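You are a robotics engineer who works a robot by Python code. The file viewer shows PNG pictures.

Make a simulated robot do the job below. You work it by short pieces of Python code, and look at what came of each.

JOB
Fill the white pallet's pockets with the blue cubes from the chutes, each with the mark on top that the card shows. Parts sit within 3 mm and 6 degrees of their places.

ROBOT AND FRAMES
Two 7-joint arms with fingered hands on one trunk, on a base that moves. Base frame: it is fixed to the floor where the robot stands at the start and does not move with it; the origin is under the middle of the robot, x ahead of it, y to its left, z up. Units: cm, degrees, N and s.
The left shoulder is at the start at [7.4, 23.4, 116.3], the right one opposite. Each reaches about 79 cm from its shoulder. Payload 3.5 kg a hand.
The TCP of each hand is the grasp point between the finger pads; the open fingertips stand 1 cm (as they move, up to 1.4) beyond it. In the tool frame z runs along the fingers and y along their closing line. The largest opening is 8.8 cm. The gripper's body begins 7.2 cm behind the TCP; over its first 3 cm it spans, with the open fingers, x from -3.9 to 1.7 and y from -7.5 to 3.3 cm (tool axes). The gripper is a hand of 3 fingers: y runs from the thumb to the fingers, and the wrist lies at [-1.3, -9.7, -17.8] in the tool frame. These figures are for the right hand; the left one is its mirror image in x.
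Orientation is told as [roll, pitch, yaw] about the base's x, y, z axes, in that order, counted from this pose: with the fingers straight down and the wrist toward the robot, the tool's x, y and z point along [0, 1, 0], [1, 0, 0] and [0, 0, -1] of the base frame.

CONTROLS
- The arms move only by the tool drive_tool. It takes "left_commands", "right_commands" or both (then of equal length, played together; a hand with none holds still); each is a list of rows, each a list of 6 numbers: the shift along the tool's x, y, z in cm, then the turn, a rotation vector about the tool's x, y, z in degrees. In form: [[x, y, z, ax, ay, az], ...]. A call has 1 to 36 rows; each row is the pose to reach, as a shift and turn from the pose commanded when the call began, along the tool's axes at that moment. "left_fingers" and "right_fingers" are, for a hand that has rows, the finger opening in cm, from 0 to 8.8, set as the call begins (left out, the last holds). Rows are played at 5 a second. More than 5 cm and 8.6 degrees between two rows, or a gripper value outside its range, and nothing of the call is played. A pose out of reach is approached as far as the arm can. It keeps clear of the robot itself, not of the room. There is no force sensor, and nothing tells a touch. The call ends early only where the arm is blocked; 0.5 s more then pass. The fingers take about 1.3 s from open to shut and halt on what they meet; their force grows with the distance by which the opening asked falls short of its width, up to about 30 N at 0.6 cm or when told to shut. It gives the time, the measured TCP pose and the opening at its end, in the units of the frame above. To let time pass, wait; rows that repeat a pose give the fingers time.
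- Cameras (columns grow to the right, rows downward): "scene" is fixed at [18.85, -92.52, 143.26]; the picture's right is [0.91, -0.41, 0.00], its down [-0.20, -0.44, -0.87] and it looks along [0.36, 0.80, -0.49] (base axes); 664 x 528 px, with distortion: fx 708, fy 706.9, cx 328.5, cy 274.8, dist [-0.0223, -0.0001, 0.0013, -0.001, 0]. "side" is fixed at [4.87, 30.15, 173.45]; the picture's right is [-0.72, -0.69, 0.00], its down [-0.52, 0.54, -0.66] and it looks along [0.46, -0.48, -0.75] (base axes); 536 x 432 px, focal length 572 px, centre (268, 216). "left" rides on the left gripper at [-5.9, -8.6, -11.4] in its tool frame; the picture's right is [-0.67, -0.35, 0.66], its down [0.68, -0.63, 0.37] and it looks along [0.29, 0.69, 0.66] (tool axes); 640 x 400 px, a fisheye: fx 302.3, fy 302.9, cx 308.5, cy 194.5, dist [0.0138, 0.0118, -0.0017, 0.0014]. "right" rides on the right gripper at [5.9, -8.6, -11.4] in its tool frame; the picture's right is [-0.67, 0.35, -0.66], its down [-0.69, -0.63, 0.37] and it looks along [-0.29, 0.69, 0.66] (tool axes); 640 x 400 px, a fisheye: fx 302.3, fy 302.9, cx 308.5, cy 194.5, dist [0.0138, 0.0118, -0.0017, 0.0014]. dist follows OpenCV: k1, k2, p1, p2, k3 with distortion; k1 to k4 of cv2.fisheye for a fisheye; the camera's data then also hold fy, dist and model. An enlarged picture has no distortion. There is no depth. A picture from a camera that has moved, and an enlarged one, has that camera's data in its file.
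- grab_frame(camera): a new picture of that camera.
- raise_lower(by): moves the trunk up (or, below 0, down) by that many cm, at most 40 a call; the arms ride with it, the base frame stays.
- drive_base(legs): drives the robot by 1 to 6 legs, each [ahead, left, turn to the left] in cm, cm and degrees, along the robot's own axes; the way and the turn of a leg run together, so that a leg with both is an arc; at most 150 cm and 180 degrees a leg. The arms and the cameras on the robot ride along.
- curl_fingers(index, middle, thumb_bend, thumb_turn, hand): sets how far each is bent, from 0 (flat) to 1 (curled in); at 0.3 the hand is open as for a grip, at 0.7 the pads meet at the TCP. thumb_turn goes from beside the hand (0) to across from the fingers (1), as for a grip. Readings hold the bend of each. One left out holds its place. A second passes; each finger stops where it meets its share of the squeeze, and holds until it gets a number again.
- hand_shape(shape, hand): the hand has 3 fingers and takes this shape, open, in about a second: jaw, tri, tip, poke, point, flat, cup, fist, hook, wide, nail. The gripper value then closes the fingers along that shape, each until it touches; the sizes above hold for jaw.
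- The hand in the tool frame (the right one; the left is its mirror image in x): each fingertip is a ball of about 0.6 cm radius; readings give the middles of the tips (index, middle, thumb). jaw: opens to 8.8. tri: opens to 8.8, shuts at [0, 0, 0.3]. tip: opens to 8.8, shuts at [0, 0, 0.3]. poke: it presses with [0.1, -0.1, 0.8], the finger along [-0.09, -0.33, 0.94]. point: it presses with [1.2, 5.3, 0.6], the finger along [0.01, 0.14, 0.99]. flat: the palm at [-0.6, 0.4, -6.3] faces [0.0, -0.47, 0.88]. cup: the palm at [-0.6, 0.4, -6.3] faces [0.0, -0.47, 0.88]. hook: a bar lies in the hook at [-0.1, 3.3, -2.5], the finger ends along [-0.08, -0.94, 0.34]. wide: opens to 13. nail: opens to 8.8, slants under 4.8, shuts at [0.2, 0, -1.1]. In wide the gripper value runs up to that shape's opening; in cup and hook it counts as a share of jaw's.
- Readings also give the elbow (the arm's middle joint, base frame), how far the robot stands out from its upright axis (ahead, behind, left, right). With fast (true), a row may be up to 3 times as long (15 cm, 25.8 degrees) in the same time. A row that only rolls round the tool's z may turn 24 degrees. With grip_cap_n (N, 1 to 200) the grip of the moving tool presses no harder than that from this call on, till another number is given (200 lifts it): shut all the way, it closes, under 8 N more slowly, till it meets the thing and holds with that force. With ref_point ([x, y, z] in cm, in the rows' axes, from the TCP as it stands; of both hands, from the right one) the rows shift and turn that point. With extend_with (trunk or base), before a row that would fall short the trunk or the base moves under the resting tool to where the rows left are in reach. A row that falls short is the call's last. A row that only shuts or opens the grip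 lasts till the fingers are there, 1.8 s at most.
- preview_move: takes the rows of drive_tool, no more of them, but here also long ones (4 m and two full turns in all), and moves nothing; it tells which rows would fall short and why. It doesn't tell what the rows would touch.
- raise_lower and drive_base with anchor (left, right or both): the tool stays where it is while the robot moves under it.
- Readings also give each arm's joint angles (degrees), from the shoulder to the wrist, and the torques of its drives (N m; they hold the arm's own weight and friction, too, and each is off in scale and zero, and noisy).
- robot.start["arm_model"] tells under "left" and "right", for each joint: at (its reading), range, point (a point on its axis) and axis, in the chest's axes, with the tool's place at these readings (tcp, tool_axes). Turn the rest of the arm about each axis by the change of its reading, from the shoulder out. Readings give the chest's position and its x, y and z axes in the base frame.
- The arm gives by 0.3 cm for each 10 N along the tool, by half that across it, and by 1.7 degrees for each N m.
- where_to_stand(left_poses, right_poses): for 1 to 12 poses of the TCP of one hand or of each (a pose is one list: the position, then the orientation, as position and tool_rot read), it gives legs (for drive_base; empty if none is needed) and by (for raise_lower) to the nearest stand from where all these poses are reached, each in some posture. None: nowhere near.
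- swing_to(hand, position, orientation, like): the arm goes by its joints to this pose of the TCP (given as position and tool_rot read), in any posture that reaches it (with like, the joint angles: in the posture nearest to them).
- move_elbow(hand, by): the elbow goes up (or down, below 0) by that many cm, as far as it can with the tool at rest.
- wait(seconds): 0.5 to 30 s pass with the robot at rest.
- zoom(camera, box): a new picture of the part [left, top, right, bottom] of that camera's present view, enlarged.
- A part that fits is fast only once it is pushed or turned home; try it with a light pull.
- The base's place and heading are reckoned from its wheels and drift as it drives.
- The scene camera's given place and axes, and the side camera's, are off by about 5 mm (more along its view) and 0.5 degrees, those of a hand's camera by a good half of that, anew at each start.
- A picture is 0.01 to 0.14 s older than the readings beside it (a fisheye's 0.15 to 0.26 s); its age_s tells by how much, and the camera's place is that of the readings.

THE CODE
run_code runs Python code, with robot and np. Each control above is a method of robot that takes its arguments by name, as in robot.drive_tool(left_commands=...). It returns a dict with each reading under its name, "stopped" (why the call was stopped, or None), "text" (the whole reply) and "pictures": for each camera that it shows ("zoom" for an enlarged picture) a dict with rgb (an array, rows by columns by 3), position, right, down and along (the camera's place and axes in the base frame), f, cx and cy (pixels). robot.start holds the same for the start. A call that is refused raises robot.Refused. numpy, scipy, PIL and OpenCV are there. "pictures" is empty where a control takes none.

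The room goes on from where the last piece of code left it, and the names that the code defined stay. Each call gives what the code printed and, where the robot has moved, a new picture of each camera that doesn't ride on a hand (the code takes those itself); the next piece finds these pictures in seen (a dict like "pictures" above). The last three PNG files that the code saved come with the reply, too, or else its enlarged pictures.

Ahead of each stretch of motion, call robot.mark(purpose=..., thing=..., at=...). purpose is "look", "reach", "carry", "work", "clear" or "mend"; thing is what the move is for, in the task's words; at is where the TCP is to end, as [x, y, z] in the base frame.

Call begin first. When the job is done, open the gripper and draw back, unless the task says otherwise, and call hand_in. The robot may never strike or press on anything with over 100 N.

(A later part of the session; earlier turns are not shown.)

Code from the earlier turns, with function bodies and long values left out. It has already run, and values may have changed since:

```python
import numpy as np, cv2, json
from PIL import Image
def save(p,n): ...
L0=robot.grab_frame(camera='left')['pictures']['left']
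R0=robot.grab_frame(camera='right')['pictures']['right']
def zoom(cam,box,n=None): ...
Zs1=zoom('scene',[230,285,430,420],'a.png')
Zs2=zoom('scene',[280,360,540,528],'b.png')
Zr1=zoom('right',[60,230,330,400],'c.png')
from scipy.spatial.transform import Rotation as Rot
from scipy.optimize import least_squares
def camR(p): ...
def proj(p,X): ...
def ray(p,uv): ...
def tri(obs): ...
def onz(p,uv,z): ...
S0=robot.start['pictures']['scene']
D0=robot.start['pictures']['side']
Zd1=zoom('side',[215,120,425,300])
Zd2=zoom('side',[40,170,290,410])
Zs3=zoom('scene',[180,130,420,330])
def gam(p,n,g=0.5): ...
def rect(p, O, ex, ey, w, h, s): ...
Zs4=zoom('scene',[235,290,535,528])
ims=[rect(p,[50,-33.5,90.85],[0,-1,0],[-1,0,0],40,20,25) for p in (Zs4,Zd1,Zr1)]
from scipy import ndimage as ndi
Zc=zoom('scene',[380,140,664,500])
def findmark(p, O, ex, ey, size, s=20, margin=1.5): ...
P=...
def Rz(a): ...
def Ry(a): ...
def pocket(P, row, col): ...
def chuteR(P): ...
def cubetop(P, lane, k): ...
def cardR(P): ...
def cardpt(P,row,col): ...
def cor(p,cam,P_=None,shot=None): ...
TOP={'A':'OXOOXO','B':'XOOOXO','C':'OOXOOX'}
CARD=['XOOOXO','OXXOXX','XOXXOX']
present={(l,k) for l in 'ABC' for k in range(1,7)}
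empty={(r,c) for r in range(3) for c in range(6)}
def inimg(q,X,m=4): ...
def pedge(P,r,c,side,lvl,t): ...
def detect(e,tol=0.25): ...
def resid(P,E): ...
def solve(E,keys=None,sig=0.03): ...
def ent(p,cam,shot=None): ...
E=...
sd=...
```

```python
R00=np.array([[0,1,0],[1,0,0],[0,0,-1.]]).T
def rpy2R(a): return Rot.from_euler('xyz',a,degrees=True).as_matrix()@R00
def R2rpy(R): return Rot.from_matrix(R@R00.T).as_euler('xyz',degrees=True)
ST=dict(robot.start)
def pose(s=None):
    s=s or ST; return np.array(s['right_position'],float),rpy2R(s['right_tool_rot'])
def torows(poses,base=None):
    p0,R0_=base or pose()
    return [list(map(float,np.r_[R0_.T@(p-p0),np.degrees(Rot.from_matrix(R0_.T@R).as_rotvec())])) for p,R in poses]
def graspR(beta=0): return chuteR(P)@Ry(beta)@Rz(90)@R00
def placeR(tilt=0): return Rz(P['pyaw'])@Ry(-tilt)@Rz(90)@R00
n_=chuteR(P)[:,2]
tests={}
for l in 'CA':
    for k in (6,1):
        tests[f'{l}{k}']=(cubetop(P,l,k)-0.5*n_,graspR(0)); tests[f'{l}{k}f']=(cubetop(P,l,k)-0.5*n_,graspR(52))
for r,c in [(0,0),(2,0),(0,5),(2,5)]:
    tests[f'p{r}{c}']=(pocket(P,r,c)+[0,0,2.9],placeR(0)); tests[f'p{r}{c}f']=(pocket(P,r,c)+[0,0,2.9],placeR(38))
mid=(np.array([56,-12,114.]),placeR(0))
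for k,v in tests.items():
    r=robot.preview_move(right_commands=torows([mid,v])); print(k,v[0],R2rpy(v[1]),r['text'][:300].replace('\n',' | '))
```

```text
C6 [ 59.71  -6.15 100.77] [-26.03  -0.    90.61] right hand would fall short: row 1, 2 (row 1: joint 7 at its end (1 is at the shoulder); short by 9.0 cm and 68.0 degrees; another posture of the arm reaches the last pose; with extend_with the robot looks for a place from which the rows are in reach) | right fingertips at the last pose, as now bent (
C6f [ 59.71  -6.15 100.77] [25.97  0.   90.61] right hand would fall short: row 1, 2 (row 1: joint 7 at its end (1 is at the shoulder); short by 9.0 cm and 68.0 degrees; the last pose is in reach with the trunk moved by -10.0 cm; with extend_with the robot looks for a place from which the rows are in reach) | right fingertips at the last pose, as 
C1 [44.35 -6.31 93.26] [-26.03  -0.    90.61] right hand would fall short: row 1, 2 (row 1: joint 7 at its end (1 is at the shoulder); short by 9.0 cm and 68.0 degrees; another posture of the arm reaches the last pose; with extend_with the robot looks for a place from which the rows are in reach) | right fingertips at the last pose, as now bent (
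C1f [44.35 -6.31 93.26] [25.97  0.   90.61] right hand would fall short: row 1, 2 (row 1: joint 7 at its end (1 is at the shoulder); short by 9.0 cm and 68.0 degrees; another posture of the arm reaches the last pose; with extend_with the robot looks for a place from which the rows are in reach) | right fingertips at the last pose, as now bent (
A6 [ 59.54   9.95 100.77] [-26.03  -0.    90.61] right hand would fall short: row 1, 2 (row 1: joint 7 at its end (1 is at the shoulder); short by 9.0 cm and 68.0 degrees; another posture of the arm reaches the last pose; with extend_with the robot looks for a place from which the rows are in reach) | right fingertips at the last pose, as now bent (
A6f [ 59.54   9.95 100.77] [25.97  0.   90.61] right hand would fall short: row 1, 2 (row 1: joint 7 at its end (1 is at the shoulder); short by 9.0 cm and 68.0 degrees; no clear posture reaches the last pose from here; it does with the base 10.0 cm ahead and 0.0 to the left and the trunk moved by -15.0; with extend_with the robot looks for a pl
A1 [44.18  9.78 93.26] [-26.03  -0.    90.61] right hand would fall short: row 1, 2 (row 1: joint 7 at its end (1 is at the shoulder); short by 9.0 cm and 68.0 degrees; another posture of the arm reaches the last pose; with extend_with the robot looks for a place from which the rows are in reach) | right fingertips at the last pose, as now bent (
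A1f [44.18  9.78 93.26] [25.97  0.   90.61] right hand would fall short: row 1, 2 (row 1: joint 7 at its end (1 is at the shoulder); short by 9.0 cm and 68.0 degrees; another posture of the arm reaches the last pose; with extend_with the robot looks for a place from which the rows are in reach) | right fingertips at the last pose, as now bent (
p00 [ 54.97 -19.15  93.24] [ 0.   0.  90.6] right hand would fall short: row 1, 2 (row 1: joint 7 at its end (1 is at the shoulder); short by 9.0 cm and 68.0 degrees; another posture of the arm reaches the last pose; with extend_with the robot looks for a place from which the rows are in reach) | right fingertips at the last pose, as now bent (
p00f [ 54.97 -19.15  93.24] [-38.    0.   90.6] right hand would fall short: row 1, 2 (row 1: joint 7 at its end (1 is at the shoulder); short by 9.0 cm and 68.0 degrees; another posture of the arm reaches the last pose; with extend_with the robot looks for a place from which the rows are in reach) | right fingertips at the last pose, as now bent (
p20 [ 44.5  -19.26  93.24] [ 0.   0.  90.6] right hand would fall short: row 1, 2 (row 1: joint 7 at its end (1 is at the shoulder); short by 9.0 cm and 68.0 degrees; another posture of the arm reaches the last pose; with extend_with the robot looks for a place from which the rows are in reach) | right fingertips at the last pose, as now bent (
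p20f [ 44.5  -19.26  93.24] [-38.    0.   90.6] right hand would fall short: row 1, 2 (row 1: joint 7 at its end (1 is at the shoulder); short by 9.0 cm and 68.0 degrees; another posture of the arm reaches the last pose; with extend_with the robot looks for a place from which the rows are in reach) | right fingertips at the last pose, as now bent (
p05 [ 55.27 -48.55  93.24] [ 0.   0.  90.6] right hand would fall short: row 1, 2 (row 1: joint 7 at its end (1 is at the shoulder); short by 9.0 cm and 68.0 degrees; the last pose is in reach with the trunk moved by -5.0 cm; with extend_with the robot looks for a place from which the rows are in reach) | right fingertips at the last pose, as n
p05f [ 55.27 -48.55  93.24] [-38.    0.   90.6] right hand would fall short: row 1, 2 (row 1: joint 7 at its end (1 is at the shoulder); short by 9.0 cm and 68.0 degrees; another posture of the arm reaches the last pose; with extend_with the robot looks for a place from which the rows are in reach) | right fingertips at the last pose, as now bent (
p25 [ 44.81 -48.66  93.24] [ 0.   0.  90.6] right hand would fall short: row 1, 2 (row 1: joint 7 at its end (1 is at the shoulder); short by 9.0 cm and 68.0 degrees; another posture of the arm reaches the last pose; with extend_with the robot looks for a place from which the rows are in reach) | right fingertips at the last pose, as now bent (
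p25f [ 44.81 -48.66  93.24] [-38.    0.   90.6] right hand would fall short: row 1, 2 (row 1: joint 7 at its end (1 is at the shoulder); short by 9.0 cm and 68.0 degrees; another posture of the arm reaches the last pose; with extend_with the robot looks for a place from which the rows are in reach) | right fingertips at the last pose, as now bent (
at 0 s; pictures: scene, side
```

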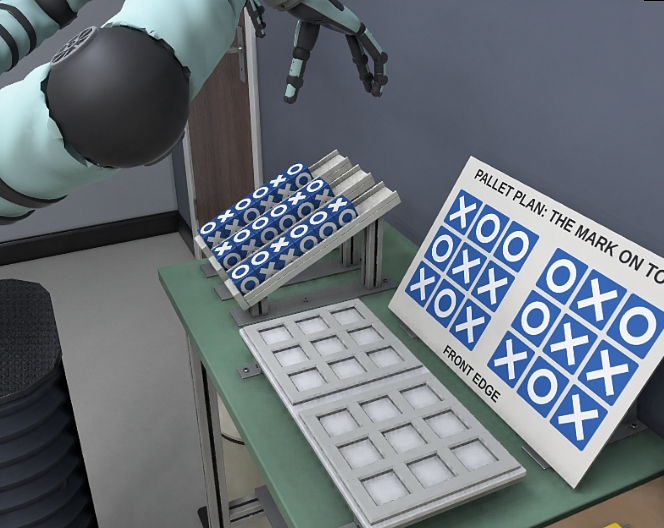

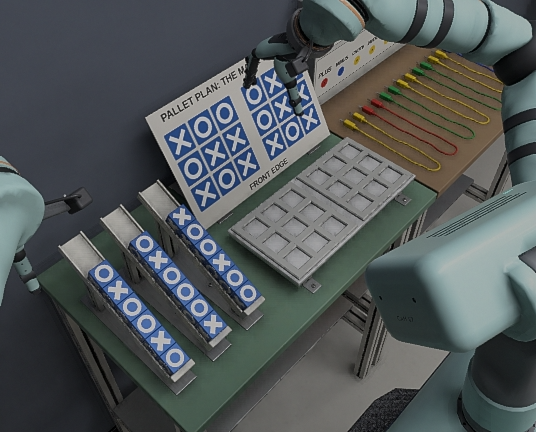

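```python
AM=robot.start['arm_model']
def chest(s=None):
    s=s or ST; A=np.array(s['chest axes']).T; u,_,vt=np.linalg.svd(A); return np.array(s['chest position'],float),u@vt
def rod(a,t):
    K=np.array([[0,-a[2],a[1]],[a[2],0,-a[0]],[-a[1],a[0],0]]); return np.eye(3)+np.sin(t)*K+(1-np.cos(t))*K@K
ARM={}
for h in('left','right'):
    m=AM[h]; ax=np.array(m['axis']); ax/=np.linalg.norm(ax,axis=1)[:,None]
    u,_,vt=np.linalg.svd(np.array(m['tool_axes']).T)
    ARM[h]=dict(at=np.array(m['at']),lo=np.array(m['range'])[:,0],hi=np.array(m['range'])[:,1],pt=np.array(m['point']),ax=ax,tcp=np.array(m['tcp']),R=u@vt)
def fk(h,q,ch=None):
    m=ARM[h]; c,C=ch or chest(); R=C.copy(); t=c.copy(); pts=[];axs=[]
    for i in range(7):
        pts.append(R@m['pt'][i]+t); axs.append(R@m['ax'][i])
        Ri=rod(m['ax'][i],np.radians(q[i]-m['at'][i])); t=t+R@(m['pt'][i]-Ri@m['pt'][i]); R=R@Ri
    p=R@m['tcp']+t; pts=np.array(pts); axs=np.array(axs)
    J=np.vstack([np.cross(axs,p-pts).T,axs.T*20])
    return p,R@m['R'],pts,J
def ik(h,p,R,q0,ch=None,it=60,centre=0.0):
    m=ARM[h]; q=np.array(q0,float); mid=(m['lo']+m['hi'])/2; half=(m['hi']-m['lo'])/2
    for i in range(it):
        pp,RR,pts,J=fk(h,q,ch); e=np.r_[p-pp,20*Rot.from_matrix(R@RR.T).as_rotvec()]
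        if np.linalg.norm(e)<0.01 and (centre==0 or i>it-10): break
        Jp=J.T@np.linalg.inv(J@J.T+0.5*np.eye(6)); dq=np.degrees(Jp@e)
        if centre and i<it-15:
            N=np.eye(7)-np.linalg.pinv(J)@J; dq+=N@(-centre*((q-mid)/half)**5*20)
        dq*=min(1,20/np.abs(dq).max()); q=np.clip(q+dq,m['lo'],m['hi'])
    return q,np.linalg.norm(e),pts
print(fk('right',ST['right_joint angles'])[:3],fk('left',ST['left_joint angles'])[0])
for h in ARM: print([round(float(np.degrees(np.arccos(ARM[h]['ax'][i]@ARM[h]['ax'][i+1])))) for i in range(6)])
rng=np.random.default_rng(0)
def sols(h,p,R,ch=None,n=30):
    m=ARM[h]; out=[]
    for i in range(n):
        q,e,pts=ik(h,p,R,rng.uniform(m['lo'],m['hi']),ch,it=90,centre=1)
        if e<0.05 and not any(np.abs(q-o[0]).max()<25 for o in out): out.append((q,min((q-m['lo']).min(),(m['hi']-q).min()),pts[3]))
    return out
for k in ['C6','A1','C6f','A6f','p00','p25','p05f']:
    print(k)
    for q,mg,el in sols('right',*tests[k]): print('   ',q.round(0),round(mg),el.round(0))
```

```text
(array([ 51.77, -20.37, 122.22]), array([[-0.,  1.,  0.],
       [ 1.,  0., -0.],
       [-0.,  0., -1.]]), array([[  5.15, -17.24, 114.36],
       [  7.32, -23.14, 116.81],
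       [ 12.33, -29.73, 120.43],
       [ 25.81, -43.13, 129.99],
       [ 32.3 , -37.39, 134.11],
       [ 42.04, -21.63, 139.98],
       [ 45.36, -21.64, 135.59]])) [ 53.19  21.96 121.18]
[90, 90, 90, 90, 60, 60]
[90, 90, 90, 90, 60, 60]
C6
    [ 88.  52. -69.  88. -97.  55. 118.] 54 [ 34. -37. 117.]
    [ 133.   38. -143.   87. -141.  -26. -118.] 4 [ 32. -27. 134.]
    [ 75.  44. -48.  87. 103. -73. -27.] 57 [ 34. -36. 110.]
    [ 114.   52. -110.   88.  -53.   29.  108.] 37 [ 33. -34. 127.]
    [ 67. -14.  29.  87. 137. 141.  37.] 9 [ 31. -12. 100.]
A1
    [  70.   25.  -58.  109. -155.   79.  149.] 9 [ 35. -28. 103.]
    [ 69.  24. -57. 109.  70. -80.  13.] 35 [ 34. -28. 103.]
    [ 119.   30. -112.  109. -146.   28. -141.] 18 [ 36. -23. 127.]
    [ 37. -18. -20. 107. 153. 120.  82.] 5 [ 20. -12.  90.]
C6f
A6f
p00
    [ 79.  60. -71.  77. -79.  77.  92.] 67 [ 31. -42. 114.]
    [ 109.   -8.  124.   77.  -22. -132.  -88.] 15 [ 35. -11. 117.]
    [  60.   46.  -30.   76.  127. -106.  -25.] 37 [ 30. -40. 105.]
    [110.  -8. 125.  77.  61. 131.  -4.] 15 [ 35. -11. 117.]
    [ 118.   49. -144.   76. -153.  -59.  -91.] 3 [ 33. -34. 128.]
p25
    [ 65.  88. -73.  66. -71. 101.  42.] 59 [ 19. -51. 118.]
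    [102.  35. 130.  65.  30. 136. -36.] 17 [ 36. -33. 119.]
    [  38.   74.  -16.   64.  155. -126.  -50.] 9 [ 18. -51. 109.]
    [ 101.   34.  129.   65.  -44. -139. -112.] 18 [ 36. -33. 119.]
p05f
    [ 95.  31. 126.  66.  71. 135. -51.] 21 [ 36. -32. 116.]
    [  93.   86. -122.   66. -156.  -63. -139.] 8 [ 22. -50. 121.]
    [ 58.  87. -67.  67. -42.  65.  25.] 60 [ 19. -52. 116.]
    [ 38.  78. -28.  66. -71.  76.  34.] 64 [ 18. -52. 110.]
    [ 53.  29.  60.  66. 142. 161. -24.] 3 [ 29. -37.  99.]
    [  35.   52.   18.   65.  121. -110.  -81.] 43 [ 20. -47. 100.]
at 0 s; pictures: none, as the robot has not moved
```

```python
qI=[88,52,-69,88,-97,55,118]; qII=[75,44,-48,87,103,-73,-27]
def chk(p,R,ch=None):
    o=[]
    for q0 in (qI,qII):
        q,e,pts=ik('right',p,R,q0,ch,it=80,centre=1); o.append(f"{q.round(0).astype(int)} e={e:.1f}")
    return '  '.join(o)
for l in 'CBA':
    for k in (6,5,4,3,1):
        print(l,k,'f',chk(cubetop(P,l,k)-1.1*n_,graspR(50)))
for l in 'CA':
    for k in (6,1): print(l,k,'n',chk(cubetop(P,l,k)-0.5*n_,graspR(0)))
for r,c in [(0,0),(2,0),(0,5),(2,5)]:
    print(r,c,'n',chk(pocket(P,r,c)+[0,0,2.9],placeR(0))); print(r,c,'f',chk(pocket(P,r,c)+[0,0,2.9],placeR(40)))
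ps=[list(map(float,np.r_[tests[k][0],R2rpy(tests[k][1])])) for k in ['C6f','A6f','A6','A1','C1','p00','p20','p05','p25','p20f','p25f']]
print(robot.where_to_stand(right_poses=ps)['text'])
print(robot.where_to_stand(right_poses=[p for i,p in enumerate(ps) if i!=1])['text'])
```

```text
C 6 f [101  17 -93   9 -68 121  71] e=3.0  [  90    8   41   22   72 -144  -10] e=3.6
C 5 f [ 97  25 -83  26 -76 114  80] e=0.0  [  86   14  -12   25  125 -138   -6] e=0.0
C 4 f [ 93  36 -81  51 -71  98  95] e=0.0  [  77   24  -31   50  139 -127    0] e=0.0
C 3 f [ 90  41 -80  65 -69  89 104] e=0.0  [  71   29  -36   64  140 -119    2] e=0.0
C 1 f [ 86  49 -82  86 -67  75 115] e=0.0  [  63   37  -42   85  136 -106    3] e=0.0
B 6 f [103  10 -91   8 -63 113  80] e=4.3  [  97    6   24    9   76 -122  -20] e=4.0
B 5 f [101   6 -90   2 -70 119  75] e=1.3  [  90   -2   33   25   76 -138   -7] e=1.2
B 4 f [ 96  23 -80  40 -71  97  99] e=0.0  [  82   11  -24   40  126 -124   -1] e=0.0
B 3 f [ 93  30 -81  58 -68  86 109] e=0.0  [  75   17  -33   57  130 -117    3] e=0.0
B 1 f [ 91  38 -85  80 -65  69 122] e=0.0  [  66   25  -42   79  129 -104    7] e=0.0
A 6 f [106   3 -89   8 -59 104  89] e=6.2  [ 100    0   -4    7   98 -112  -20] e=5.5
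A 5 f [104   2 -89   8 -61 105  89] e=3.7  [  99   -2    8    7   86 -113  -20] e=3.3
A 4 f [101   5 -83  18 -68 100  95] e=0.8  [  93   -6   19   18   80 -121  -12] e=0.8
A 3 f [ 96  14 -80  41 -70  88 109] e=0.0  [  82    3  -27   40  119 -114   -2] e=0.0
A 1 f [ 95  24 -86  68 -63  68 125] e=0.0  [  71   12  -42   68  121 -102    7] e=0.0
C 6 n [ 92  53 -76  88 -92  50 119] e=0.0  [ 72  40 -40  87 101 -79 -26] e=0.0
C 1 n [  53   50  -44  125 -140   75  135] e=0.0  [ 60  56 -53 125  80 -65  -2] e=0.0
A 6 n [ 100   27  -78   71 -101   50  132] e=0.0  [ 85  19 -50  70  90 -73 -18] e=0.0
A 1 n [  70   25  -58  109 -155   79  149] e=0.0  [ 76  28 -65 109  69 -71  17] e=0.0
0 0 n [ 81  60 -74  77 -76  75  91] e=0.0  [  60   46  -30   76  127 -106  -26] e=0.0
0 0 f [  60   73  -58  109 -106   35  115] e=0.0  [ 45  63 -36 109  91 -52 -47] e=0.0
2 0 n [ 75  76 -72 108 -78  63 108] e=0.0  [ 49  63 -34 107 128 -89 -20] e=0.0
2 0 f [  24   66  -21  132 -129   58  115] e=0.0  [ 31  75 -31 132  78 -47 -31] e=0.0
0 5 n [ 82  55 -91   8 -79 128  15] e=2.1  [  78   52   36    2   66 -132  -75] e=2.9
0 5 f [ 47  85 -50  67 -50  66  28] e=0.0  [  33   52   19   67  120 -108  -83] e=0.0
2 5 n [ 65  88 -72  66 -71 101  43] e=0.0  [  38   74  -16   64  155 -126  -50] e=0.0
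2 5 f [ 30 107 -53  91 -20  54  12] e=0.0  [   7   56   28   90  131 -102  -80] e=0.0
legs: [[15.0, -7.5, 0.0], [0.0, 0.0, 30.0]]
by: 20.0
legs: [[15.0, -15.0, 0.0], [0.0, 0.0, 30.0]]
by: 20.0
at 0 s; pictures: scene, side
```

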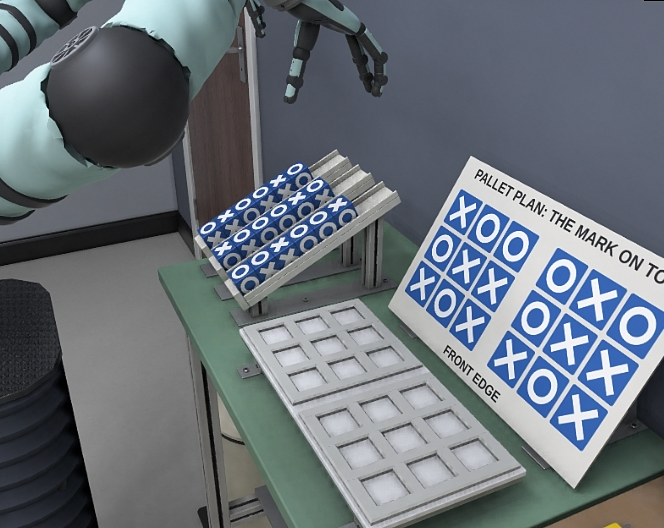

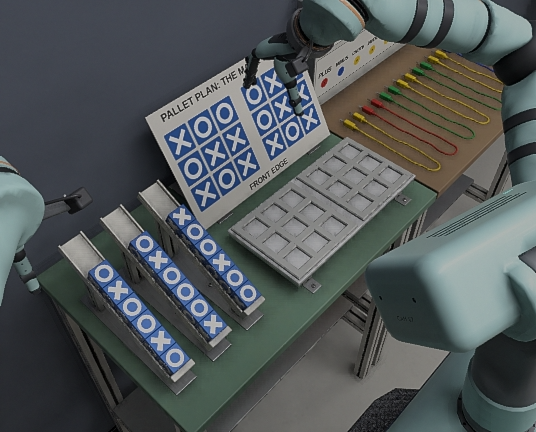

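```python
q0=np.array(ST['right_joint angles'])
for tp,tR in [(np.array([58,-9,118.]),graspR(22)),(np.array([55,-8,117.]),graspR(10))]:
  for qq in (qI,qII):
    q1,e,pts=ik('right',tp,tR,qq,it=80,centre=1); print(q1.round(0),round(e,2))
    for s in np.linspace(0,1,9):
        p,R,pts,J=fk('right',q0+(q1-q0)*s); print('   ',p.round(0),'cam',(p+R@[5.9,-8.6,-11.4]).round(0),'z',R[:,2].round(1))
# wall / table
print('table corner',tri([(S0,(158,268)),(D0,(175,421))]))
print('table back-left',onz(D0,(37,279),86.5),onz(L0,(413,163),86.5))
```

```text
[113.  48. -77.  57. -76.  97.  95.] 0.0
    [ 52. -20. 122.] cam [ 43. -14. 134.] z [ 0. -0. -1.]
    [ 53. -17. 122.] cam [ 48. -13. 136.] z [-0.   0.4 -0.9]
    [ 55. -15. 122.] cam [ 54. -15. 138.] z [ 0.1  0.7 -0.7]
    [ 58. -14. 122.] cam [ 58. -18. 137.] z [ 0.4  0.7 -0.6]
    [ 59. -13. 122.] cam [ 60. -21. 135.] z [ 0.6  0.6 -0.5]
    [ 60. -13. 121.] cam [ 59. -24. 132.] z [ 0.7  0.4 -0.5]
    [ 60. -12. 119.] cam [ 56. -24. 129.] z [ 0.7  0.2 -0.7]
    [ 59. -11. 118.] cam [ 53. -22. 128.] z [ 0.4  0.  -0.9]
    [ 58.  -9. 118.] cam [ 51. -18. 129.] z [ 0.1  0.  -1. ]
[  97.   36.  -32.   56.  139. -123.   -4.] 0.0
    [ 52. -20. 122.] cam [ 43. -14. 134.] z [ 0. -0. -1.]
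    [ 50.  -8. 127.] cam [ 43. -11. 140.] z [-0.1  0.6 -0.8]
    [ 49.  -0. 138.] cam [ 45. -12. 147.] z [-0.3  0.9 -0.2]
    [ 52.  -2. 151.] cam [ 51. -17. 151.] z [-0.2  0.8  0.6]
    [ 61. -10. 155.] cam [ 57. -22. 147.] z [0.3 0.2 0.9]
    [ 70. -16. 148.] cam [ 60. -23. 139.] z [ 0.8 -0.3  0.5]
    [ 73. -16. 134.] cam [ 58. -20. 132.] z [ 0.9 -0.3 -0.2]
    [ 67. -12. 123.] cam [ 54. -18. 129.] z [ 0.6 -0.1 -0.8]
    [ 58.  -9. 118.] cam [ 51. -18. 129.] z [ 0.1  0.  -1. ]
[110.  58. -73.  83. -80.  77. 112.] 0.0
    [ 52. -20. 122.] cam [ 43. -14. 134.] z [ 0. -0. -1.]
    [ 53. -17. 122.] cam [ 47. -13. 136.] z [ 0.   0.4 -0.9]
    [ 54. -14. 122.] cam [ 52. -14. 138.] z [ 0.2  0.7 -0.7]
    [ 56. -13. 123.] cam [ 55. -17. 137.] z [ 0.4  0.8 -0.5]
    [ 58. -12. 122.] cam [ 56. -21. 135.] z [ 0.6  0.7 -0.4]
    [ 58. -12. 121.] cam [ 55. -23. 131.] z [ 0.8  0.4 -0.4]
    [ 58. -11. 119.] cam [ 52. -23. 128.] z [ 0.8  0.2 -0.6]
    [ 57. -10. 118.] cam [ 49. -21. 126.] z [ 0.6  0.  -0.8]
    [ 55.  -8. 117.] cam [ 46. -17. 126.] z [ 0.3  0.  -1. ]
[  90.   46.  -37.   82.  129. -104.   -7.] 0.0
    [ 52. -20. 122.] cam [ 43. -14. 134.] z [ 0. -0. -1.]
    [ 49.  -9. 125.] cam [ 42. -11. 138.] z [-0.2  0.5 -0.8]
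    [ 46.  -0. 133.] cam [ 44. -11. 144.] z [-0.4  0.9 -0.3]
    [ 48.   0. 144.] cam [ 48. -15. 147.] z [-0.3  0.8  0.5]
    [ 55.  -4. 150.] cam [ 54. -19. 145.] z [0.2 0.4 0.9]
    [ 64.  -9. 146.] cam [ 57. -20. 137.] z [0.7 0.  0.7]
    [ 68. -11. 135.] cam [ 55. -18. 130.] z [ 1.  -0.1  0. ]
    [ 64.  -9. 123.] cam [ 51. -17. 126.] z [ 0.8 -0.1 -0.6]
    [ 55.  -8. 117.] cam [ 46. -17. 126.] z [ 0.3  0.  -1. ]
table corner (array([37.45, 15.07, 86.65]), [1.55, 1.55])
table back-left [78.03 15.41 86.5 ] [78.93 14.43 86.5 ]
at 0 s; pictures: none, as the robot has not moved
```

```python
def upd(r):
    global ST
    ST={**ST,**{k:v for k,v in r.items() if k not in('pictures',)}}
    if r.get('stopped'): print('STOPPED',r['stopped'])
    return r
def show():
    print({k:ST[k] for k in('time','right_position','right_tool_rot','right_finger_gap','right_fingertips','right_joint angles','chest position')})
tp,tR=np.array([59,-8,118.]),graspR(26)
q1,e,pts=ik('right',tp,tR,qI,it=80,centre=1); print(q1,e)
robot.mark(purpose='reach',thing='top blue cube of the right chute',at=list(map(float,cubetop(P,'C',6)-0.5*n_)))
r=upd(robot.swing_to(hand='right',position=list(map(float,tp)),orientation=list(map(float,R2rpy(tR))),like=list(map(float,q1))))
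print(r['text'])
H1=robot.grab_frame(camera='right')['pictures']['right']; save(H1,'a.png'); print({a:b for a,b in H1.items() if a!='rgb'})
```

```text
[114.35  40.79 -79.49  43.89 -76.1  104.14  89.07] 4.7669640672468286e-14
time: 4.5
left_position: [53.61, 21.85, 120.86]
left_tool_rot: [-0.1, 0.1, -0.1]
left_finger_gap: 8.77
left_shape: jaw
left_bend: [0.3, 0.3, 0.3, 0.97]
left_fingertips: [[-0.43, 4.86, 0.21], [0.86, 4.99, 0.39], [0.01, -5.02, 0.11]]
left_joint angles: [100.4, 69.9, -50.3, 98.9, 118.9, -116.4, 89.3]
left_joint torques: [10.84, 3.93, 5.51, -1.32, -0.22, 0.0, 0.0]
left_elbow: [28.2, 43.21, 125.21]
right_position: [58.9, -7.93, 117.98]
right_tool_rot: [-0.1, 0.3, 90.6]
right_finger_gap: 8.73
right_shape: jaw
right_bend: [0.3, 0.3, 0.3, 0.97]
right_fingertips: [[0.52, 4.87, 0.21], [-0.97, 4.99, 0.23], [0.02, -5.04, -0.03]]
right_joint angles: [114.7, 41.9, -78.9, 46.1, -76.4, 103.7, 90.5]
right_joint torques: [21.14, 3.32, 3.8, -1.31, 0.4, 0.01, 0.04]
right_elbow: [34.63, -29.18, 127.76]
trunk travel left (down, up): [-22.5, 23.0]
robot x, y, heading: [0.0, -0.27, -0.1]
stands out: [65.0, 23.0, 50.5, 35.7]
chest position: [1.74, 0.1, 114.63]
chest axes: [[0.9895, -0.0001, -0.1448], [0.0, 1.0, -0.0005], [0.1448, 0.0005, 0.9895]]
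{'position': array([ 53.35, -16.54, 129.43]), 'right': array([0.67, 0.36, 0.65]), 'down': array([ 0.69, -0.62, -0.36]), 'along': array([ 0.28,  0.7 , -0.66]), 'f': 302.3, 'cx': 308.5, 'cy': 194.5, 'fy': 302.9, 'dist': array([ 0.01,  0.01, -0.  ,  0.  ]), 'model': 'fisheye', 'age_s': 0.228}
at 4 s; pictures: scene, side, a.png
```

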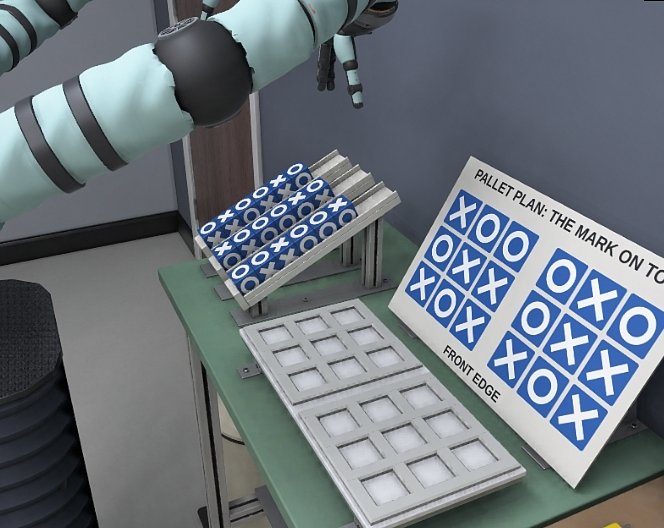

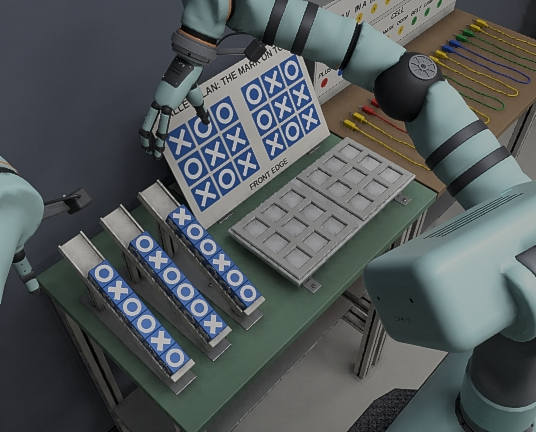

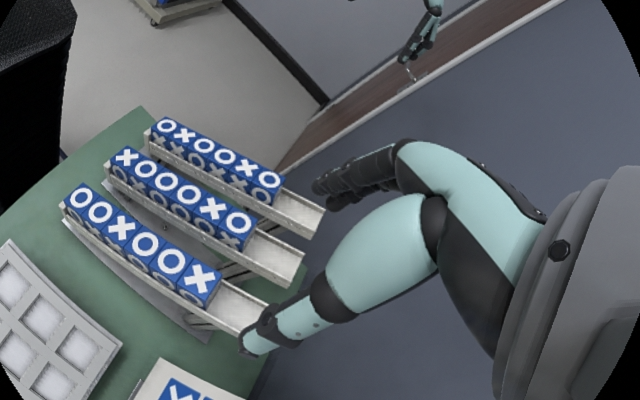

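```python
def zoomat(cam,X,pad=6,ref=None):
    ref=ref or robot.grab_frame(camera=cam)['pictures'][cam]
    uv=proj(cor(ref,cam),X); h,w=ref['rgb'].shape[:2]
    b=[max(0,uv[:,0].min()-pad),max(0,uv[:,1].min()-pad),min(w,uv[:,0].max()+pad),min(h,uv[:,1].max()+pad)]
    return zoom(cam,[int(round(v)) for v in b])
def upface(cam,l,k,ref=None):
    R=chuteR(P); O=cubetop(P,l,k)+R@[1.7,0,-1.7]
    z=zoomat(cam,[O+R@[0,a,b] for a in(-2,2) for b in(-2,2)],12,ref); q=cor(z,cam)
    v=q['position']-O; ang=np.degrees(np.arcsin(v@R[:,0]/np.linalg.norm(v)))
    im=rect(q,O,R[:,1],-R[:,2],5,5,40)
    return im,z,round(ang,1)
out=[upface('right',l,6,H1) for l in 'ABC']; print([o[2] for o in out])
im=np.hstack([o[0] for o in out]); Image.fromarray((255*(im/255.)**0.6).astype(np.uint8)).save('a.png')
Zh1=zoom('right',[200,160,300,310]); gam(Zh1,'b.png',0.7)
Zk=zoom('side',[140,50,335,230],'c.png')
def addshot(e):
    s=f's{len([k for k in P if k[0]=="s" and k.endswith("_0")])}'
    for i in range(6): P[f'{s}_{i}']=0.
    for x in e: x['shot']=s; detect(x,0.2); E.append(x)
    return s
s=addshot([ent(H1,'right'),ent(zoom('right',[55,110,290,320]),'right')])
for e in E[7:9]: e['shot']='sR'
E[9]['shot']='sL'
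for i in range(6): P[f'sR_{i}']=0.; P[f'sL_{i}']=0.
sd=solve(E); print([(len(r),round(float(np.sqrt(np.mean(r**2))),3)) for r in resid(P,E) if len(r)])
def showP():
    for k in P:
        if '_' not in k: print(k,round(P[k],3),round(sd.get(k,0),2),end=' | ')
    print()
showP()
```

```text
[np.float64(7.4), np.float64(8.4), np.float64(9.4)]
[(46, 0.007), (50, 0.008), (42, 0.01), (130, 0.009), (68, 0.009), (38, 0.006), (50, 0.008), (44, 0.023), (36, 0.026), (30, 0.007), (36, 0.026), (36, 0.026)]
px 49.968 0.08 | py -24.3 0.08 | pyaw 0.624 0.15 | pz 90.353 0.28 | pp 5.233 0.02 | pg 18.926 0.08 | pa 1.898 0.08 | ph 0.385 0.01 | cx 44.211 0.07 | cy 1.866 0.08 | cz 93.735 0.26 | cyaw 0.643 0.15 | csl 25.999 0.07 | cp 3.419 0.01 | cl 8.047 0.03 | cdA -0.007 0.01 | cdC 0.0 0.3 | kx 67.618 0.1 | ky -17.689 0.08 | kz 92.096 0.27 | kyaw 0.614 0.16 | ktl 29.925 0.11 | kp 5.836 0.02 | kg 20.119 0.08 | scene0 0.391 0.24 | scene1 0.081 0.23 | scene2 0.906 0.33 | scene3 0.185 0.04 | scene4 0.159 0.13 | scene5 -0.238 0.08 | side0 -0.347 0.18 | side1 -0.23 0.17 | side2 -0.432 0.3 | side3 0.005 0.05 | side4 -0.211 0.11 | side5 -0.124 0.12 | left0 -0.143 0.15 | left1 -0.027 0.14 | left2 -0.006 0.16 | left3 0.122 0.14 | left4 0.075 0.15 | left5 -0.052 0.13 | right0 -0.008 0.13 | right1 -0.037 0.1 | right2 0.155 0.13 | right3 -0.089 0.12 | right4 -0.462 0.1 | right5 0.046 0.12 |
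at 4 s; pictures: a.png, b.png, c.png
```

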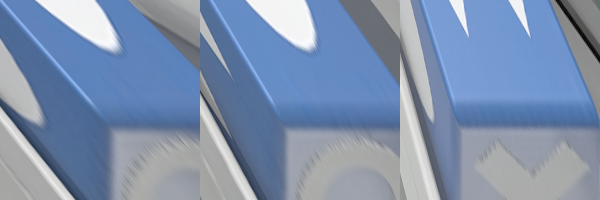

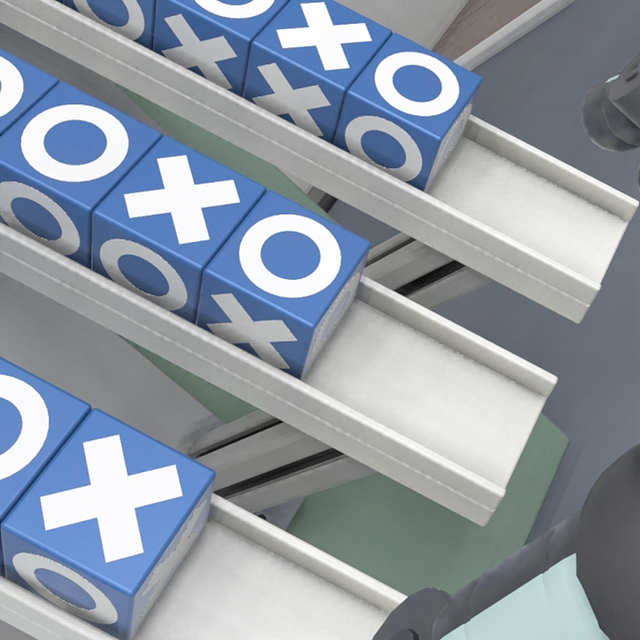

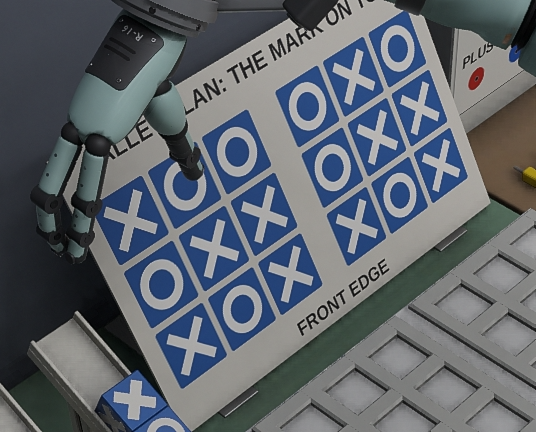

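```python
def curve(pts,rad=None):
    pts=[np.array(p,float) for p in pts]; out=[pts[0]]
    for i in range(1,len(pts)-1):
        a,b,c=pts[i-1],pts[i],pts[i+1]; r=rad[i-1] if rad else 1e9
        la,lc=np.linalg.norm(a-b),np.linalg.norm(c-b)
        ra,rc=r if isinstance(r,tuple) else (r,r)
        ra=min(ra,la*(1 if i==1 else .5)); rc=min(rc,lc*(1 if i==len(pts)-2 else .5))
        s,e=b+(a-b)/la*ra,b+(c-b)/lc*rc
        out+=[(1-t)**2*s+2*t*(1-t)*b+t*t*e for t in np.linspace(0,1,30)]
    out.append(pts[-1]); out=np.array(out)
    d=np.r_[0,np.cumsum(np.linalg.norm(np.diff(out,axis=0),axis=1))]
    s=np.linspace(0,d[-1],400); return np.stack([np.interp(s,d,out[:,i]) for i in range(3)],1),s
def plan(pts,Ra,Rb,rad=None,ra=0,rb=0,vmax=21,wmax=38,v0=3,v1=2,a0=35,a1=22):
    X,s=curve(pts,rad); L=s[-1]
    u=np.clip((s-ra)/max(L-ra-rb,1e-6),0,1); u=0.5*u+0.5*(3*u*u-2*u**3)
    rv=Rot.from_matrix(Ra.T@Rb).as_rotvec(); ang=np.degrees(np.linalg.norm(rv))
    v=np.minimum(vmax,np.minimum(np.sqrt(v0**2+2*a0*s),np.sqrt(v1**2+2*a1*(L-s))))
    dt=np.maximum(np.diff(s)/(0.5*(v[1:]+v[:-1])),np.diff(u)*ang/wmax); t=np.r_[0,np.cumsum(dt)]
    N=max(1,int(np.ceil(t[-1]/0.2))); tt=np.arange(1,N+1)*t[-1]/N
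    return [(np.array([np.interp(x,t,X[:,i]) for i in range(3)]),Ra@Rot.from_rotvec(rv*np.interp(x,t,u)).as_matrix()) for x in tt]
def go(poses,fingers=None,check=True,base=None,**kw):
    rows=torows(poses,base)
    if check:
        t=robot.preview_move(right_commands=rows)['text']
        if 'fall short' in t: print('PREVIEW:',t[:500]); raise RuntimeError('short')
    if fingers is not None: kw['right_fingers']=fingers
    r=upd(robot.drive_tool(right_commands=rows,**kw))
    p,R=pose(); print(f"t={ST['time']} rows={len(rows)} err",(p-poses[-1][0]).round(2),np.degrees(Rot.from_matrix(R@poses[-1][1].T).as_rotvec()).round(1),'gap',ST['right_finger_gap'],'q',np.round(ST['right_joint angles']).astype(int))
    return r
def gpose(l,k,beta=0,dn=0.5,du=0.):
    R=chuteR(P); G=graspR(beta)
    return cubetop(P,l,k)+R@[du,0,-dn]+G@[0.1,0,0],G
g,G=gpose('C',6); n_=chuteR(P)[:,2]
p,R=pose()
ps=plan([p,g+n_*8,g+n_*3],R,G,rb=1.0)
print(robot.preview_move(right_commands=torows(ps))['text'])
r=go(ps,5.0); show()
H2=robot.grab_frame(camera='right')['pictures']['right']; save(H2,'a.png')
```

```text
every row is in reach
right fingertips at the last pose, as now bent (base frame): [[58.1, -1.1, 103.1], [59.4, -1.0, 103.6], [58.7, -11.0, 103.3]]
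t=6.8 rows=7 err [-0.03 -0.02  0.1 ] [0.2 0.3 0.3] gap 4.98 q [ 96  56 -76  92 -91  52 121]
{'time': 6.8, 'right_position': [58.45, -6.04, 103.53], 'right_tool_rot': [-25.7, -0.2, 90.9], 'right_finger_gap': 4.98, 'right_fingertips': [[0.56, 3.14, 0.32], [-0.9, 3.19, 0.34], [0.03, -3.09, 0.31]], 'right_joint angles': [95.7, 55.6, -75.7, 91.9, -91.1, 52.2, 121.3], 'chest position': [1.73, 0.07, 114.63]}
at 7 s; pictures: scene, side, a.png
```

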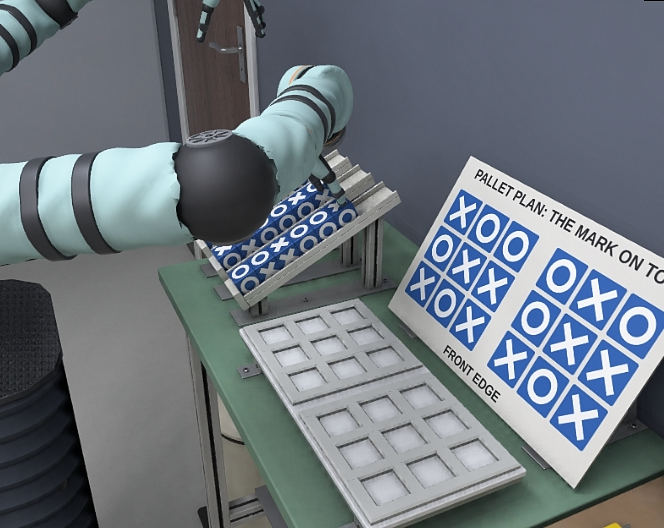

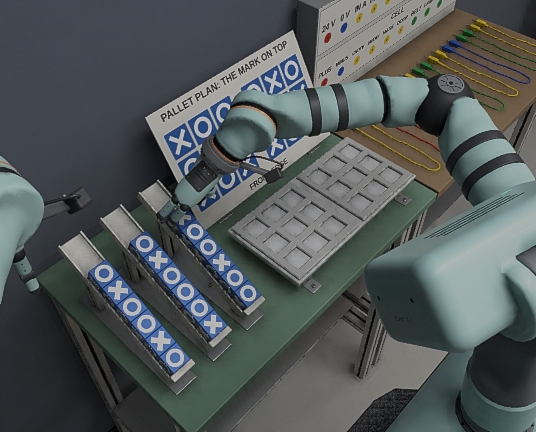

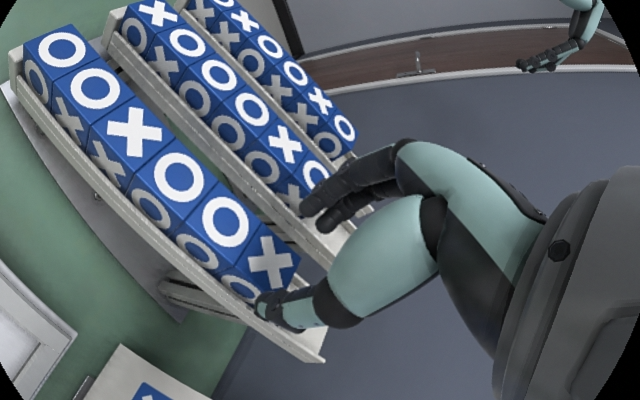

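```python
Zh2=zoom('right',[150,130,360,340])
s=addshot([ent(H2,'right'),ent(Zh2,'right')])
sd=solve(E); print([(len(r),round(float(np.sqrt(np.mean(r**2))),3)) for r in resid(P,E) if len(r)]); showP()
print({k:round(v,2) for k,v in P.items() if '_' in k})
def tips(s=None):
    s=s or ST; p,R=pose(s); return np.array([p+R@t for t in s['right_fingertips']])
def overlay(p,cam,n,pts=(),balls=(),shot=None,lines=()):
    q=cor(p,cam,shot=shot); im=p['rgb'].copy()
    for X in pts:
        u=proj(q,X)[0]; cv2.drawMarker(im,(int(round(u[0])),int(round(u[1]))),(255,0,0),cv2.MARKER_CROSS,8,1)
    for X in balls:
        v=X-q['position']; v/=np.linalg.norm(v); a=np.cross(v,[0,0,1]); a/=np.linalg.norm(a); b=np.cross(v,a)
        u=proj(q,[X+0.6*(a*np.cos(t)+b*np.sin(t)) for t in np.linspace(0,6.283,30)])
        cv2.polylines(im,[np.round(u*16).astype(np.int32)],True,(255,255,0),1,cv2.LINE_AA,4)
    for L in lines:
        u=proj(q,np.linspace(L[0],L[1],8)); cv2.polylines(im,[np.round(u*16).astype(np.int32)],False,(255,0,0),1,cv2.LINE_AA,4)
    if n: Image.fromarray(im).save(n)
    return im
overlay(Zh2,'right','a.png',[cubetop(P,l,k) for l,k in present],tips())
z=zoom('side',[145,160,235,240]); overlay(z,'side','b.png',[],tips())
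z=zoom('scene',[290,150,370,230]); overlay(z,'scene','c.png',[],tips())
print(gpose('C',6)[0],g)
```

```text
[(46, 0.007), (50, 0.008), (42, 0.01), (130, 0.009), (68, 0.009), (38, 0.006), (50, 0.008), (44, 0.024), (36, 0.025), (30, 0.008), (36, 0.026), (36, 0.026), (32, 0.009), (4, 0.028)]
px 49.929 0.07 | py -24.168 0.06 | pyaw 0.676 0.14 | pz 90.759 0.16 | pp 5.193 0.01 | pg 18.782 0.05 | pa 1.854 0.07 | ph 0.382 0.01 | cx 44.179 0.06 | cy 1.816 0.06 | cz 94.092 0.14 | cyaw 0.699 0.14 | csl 25.969 0.06 | cp 3.394 0.01 | cl 7.99 0.02 | cdA -0.005 0.01 | cdC 0.0 0.3 | kx 67.435 0.07 | ky -17.577 0.07 | kz 92.453 0.14 | kyaw 0.664 0.14 | ktl 29.94 0.11 | kp 5.794 0.01 | kg 19.977 0.05 | scene0 0.369 0.22 | scene1 -0.226 0.13 | scene2 1.467 0.22 | scene3 0.183 0.04 | scene4 0.215 0.12 | scene5 -0.222 0.08 | side0 -0.324 0.17 | side1 -0.378 0.12 | side2 -0.03 0.21 | side3 0.019 0.05 | side4 -0.185 0.1 | side5 -0.079 0.11 | left0 -0.084 0.11 | left1 -0.125 0.1 | left2 -0.115 0.13 | left3 0.162 0.14 | left4 0.067 0.15 | left5 -0.018 0.13 | right0 -0.048 0.1 | right1 -0.108 0.05 | right2 0.093 0.09 | right3 -0.112 0.11 | right4 -0.488 0.08 | right5 0.1 0.1 | 
{'s0_0': 0.02, 's0_1': -0.04, 's0_2': 0.03, 's0_3': -0.04, 's0_4': -0.04, 's0_5': -0.01, 'sR_0': 0.02, 'sL_0': -0.0, 'sR_1': 0.01, 'sL_1': -0.0, 'sR_2': -0.02, 'sL_2': -0.0, 'sR_3': -0.04, 'sL_3': 0.01, 'sR_4': -0.01, 'sL_4': 0.0, 'sR_5': -0.04, 'sL_5': -0.0, 's3_0': -0.04, 's3_1': 0.03, 's3_2': -0.01, 's3_3': 0.07, 's3_4': 0.02, 's3_5': 0.05}
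[ 59.66  -5.99 101.03] [ 59.79  -6.01 100.74]
at 7 s; pictures: a.png, b.png, c.png
```

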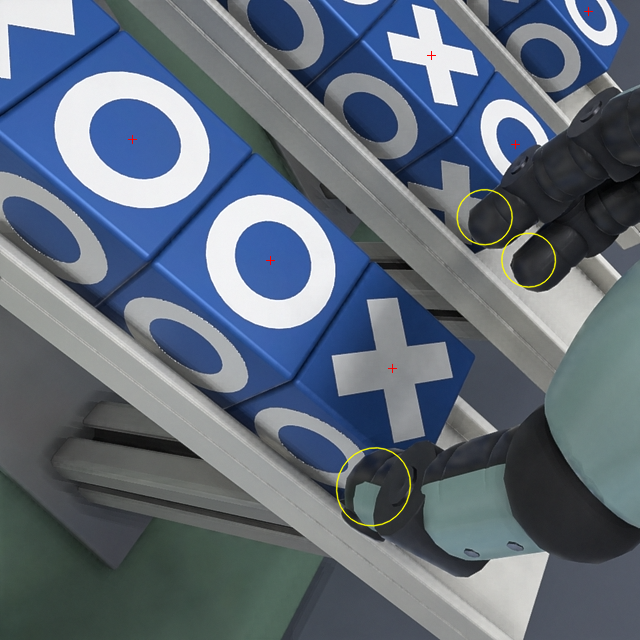

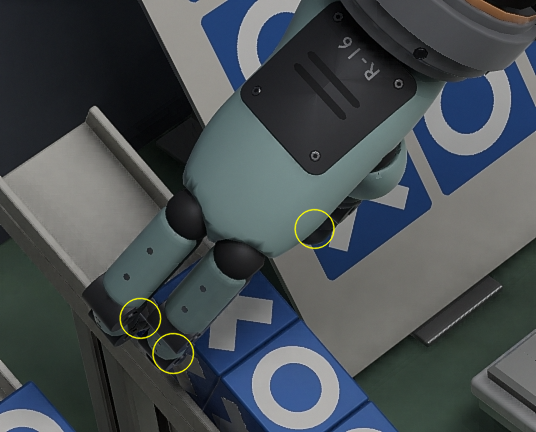

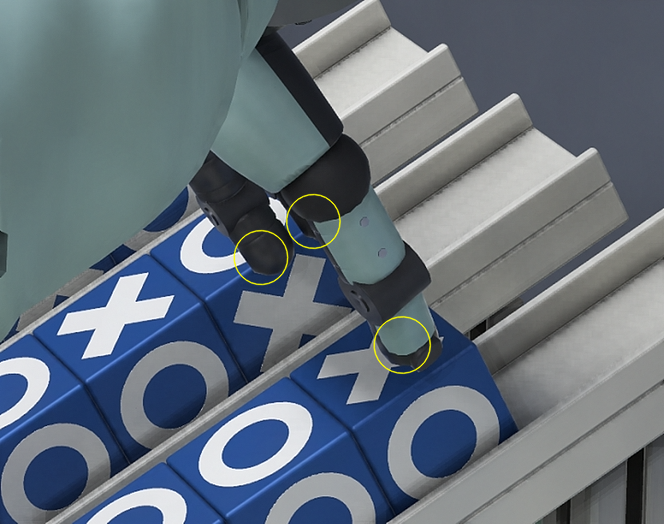

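```python
g,G=gpose('C',6); p,R=pose()
r=go(plan([p,g],R,G))
r=go([(g,G)],0.0,check=False,grip_cap_n=12); show()
H3=robot.grab_frame(camera='right')['pictures']['right']
Zh3=zoom('right',[215,150,385,350]); gam(dict(rgb=overlay(Zh3,'right',None,[],tips())),'a.png',0.6)
Zd5=zoom('side',[145,170,225,240]); gam(dict(rgb=overlay(Zd5,'side',None,[],tips())),'b.png',0.6)
Zs5=zoom('scene',[300,160,380,240]); gam(dict(rgb=overlay(Zs5,'scene',None,[],tips())),'c.png',0.6)
```

```text
t=7.8 rows=3 err [ 0.13  0.05 -0.23] [ 0.1 -0.1 -0.2] gap 4.98 q [ 93  53 -76  89 -92  50 120]
t=8.5 rows=1 err [-0.09 -0.17  0.12] [ 0.1 -0.2 -0.3] gap 3.74 q [ 94  54 -76  90 -92  50 121]
{'time': 8.5, 'right_position': [59.57, -6.16, 101.15], 'right_tool_rot': [-26.2, -0.1, 90.4], 'right_finger_gap': 3.74, 'right_fingertips': [[0.49, 2.4, 0.41], [-0.86, 2.4, 0.32], [-0.04, -2.61, 0.28]], 'right_joint angles': [93.6, 53.7, -76.5, 89.6, -92.2, 50.0, 120.8], 'chest position': [1.72, 0.07, 114.63]}
at 9 s; pictures: scene, side, a.png, b.png, c.png
```

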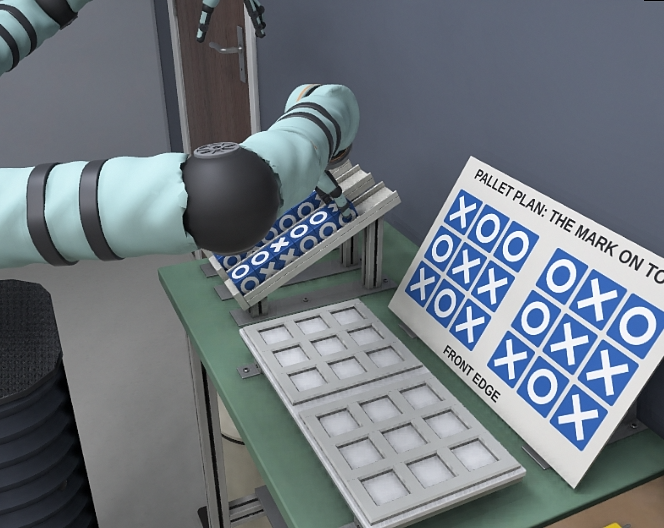

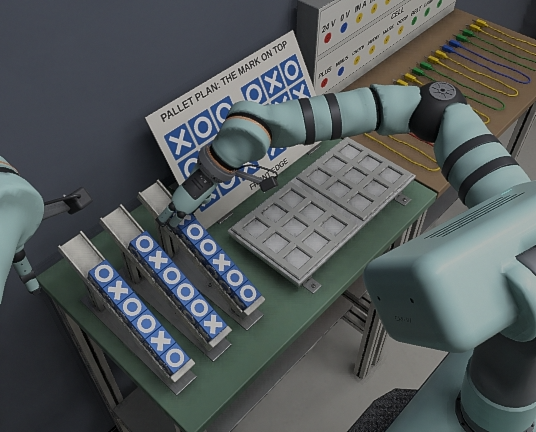

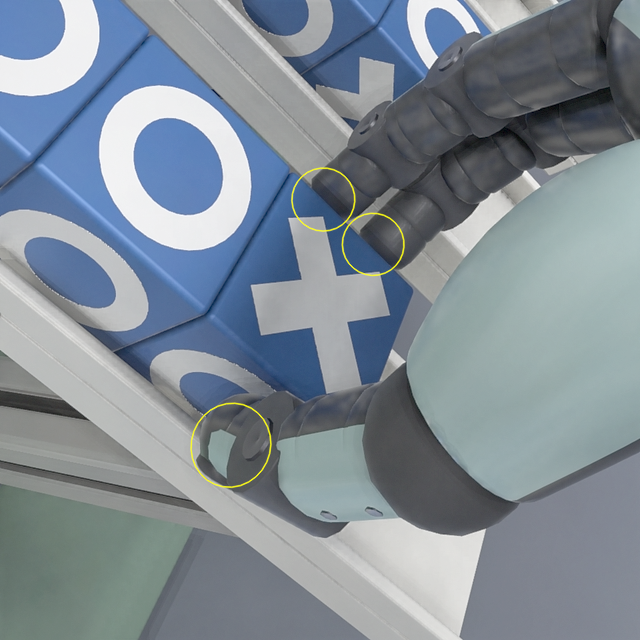

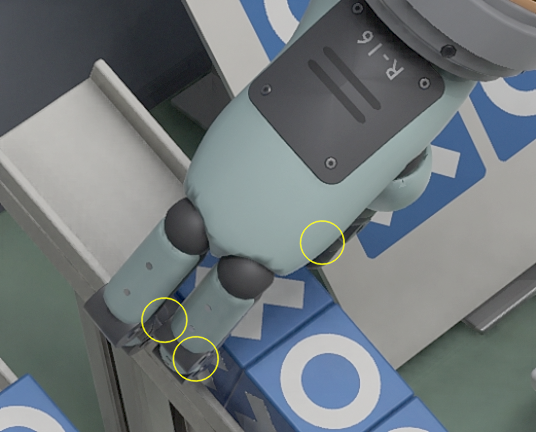

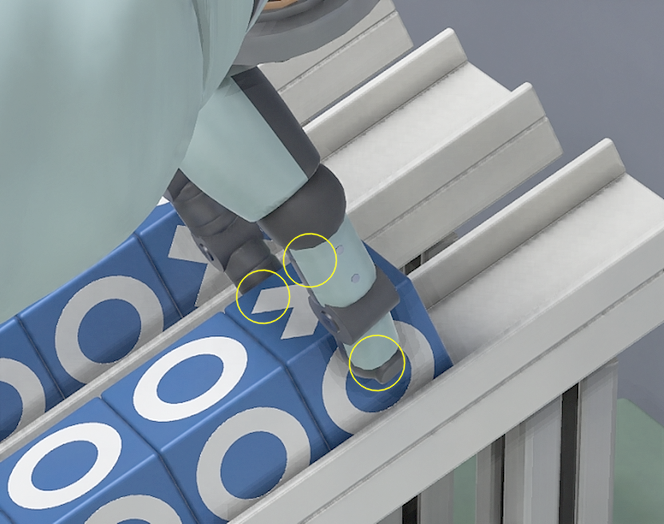

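```python
r=robot.grab_frame(camera='right'); print(r['text']); H3=r['pictures']['right']
def T(p,R): M=np.eye(4); M[:3,:3]=R; M[:3,3]=p; return M
C0=T(tp,tR); m0=T([58.9,-7.93,117.98],rpy2R([-0.1,0.3,90.6]))
m1=T([58.45,-6.04,103.53],rpy2R([-25.7,-0.2,90.9]))
t1=T(*ps[-1]); t2=T(g,G)
m2=T(g+[0.13,0.05,-0.23],Rot.from_rotvec(np.radians([0.1,-0.1,-0.2])).as_matrix()@G); m3=T(*pose())
inv=np.linalg.inv
C1=C0@inv(m0)@t1; C2=C1@inv(m1)@t2; C3=C2@inv(m2)@t2
for C,m in((C0,m0),(C1,m1),(C2,m2),(C3,m3)):
    print((m[:3,3]-C[:3,3]).round(2),np.degrees(Rot.from_matrix(m[:3,:3]@C[:3,:3].T).as_rotvec()).round(2))
Zh3=zoom('right',[215,150,385,350]); gam(dict(rgb=overlay(Zh3,'right',None,[],tips())),'a.png',0.6)
Zs5=zoom('scene',[300,160,380,240]); gam(dict(rgb=overlay(Zs5,'scene',None,[],tips())),'b.png',0.6)
Zl5=zoomat('left',tips(),25); gam(dict(rgb=overlay(Zl5,'left',None,[],tips())),'c.png',0.6)
```

```text
taken
[-0.1   0.07 -0.02] [-0.3  -0.07 -0.01]
[-0.11 -0.02  0.07] [-0.1   0.23  0.25]
[ 0.01  0.03 -0.17] [-0.    0.13  0.05]
[-0.08 -0.15 -0.05] [ 0.1  -0.1  -0.25]
at 9 s; pictures: a.png, b.png, c.png
```

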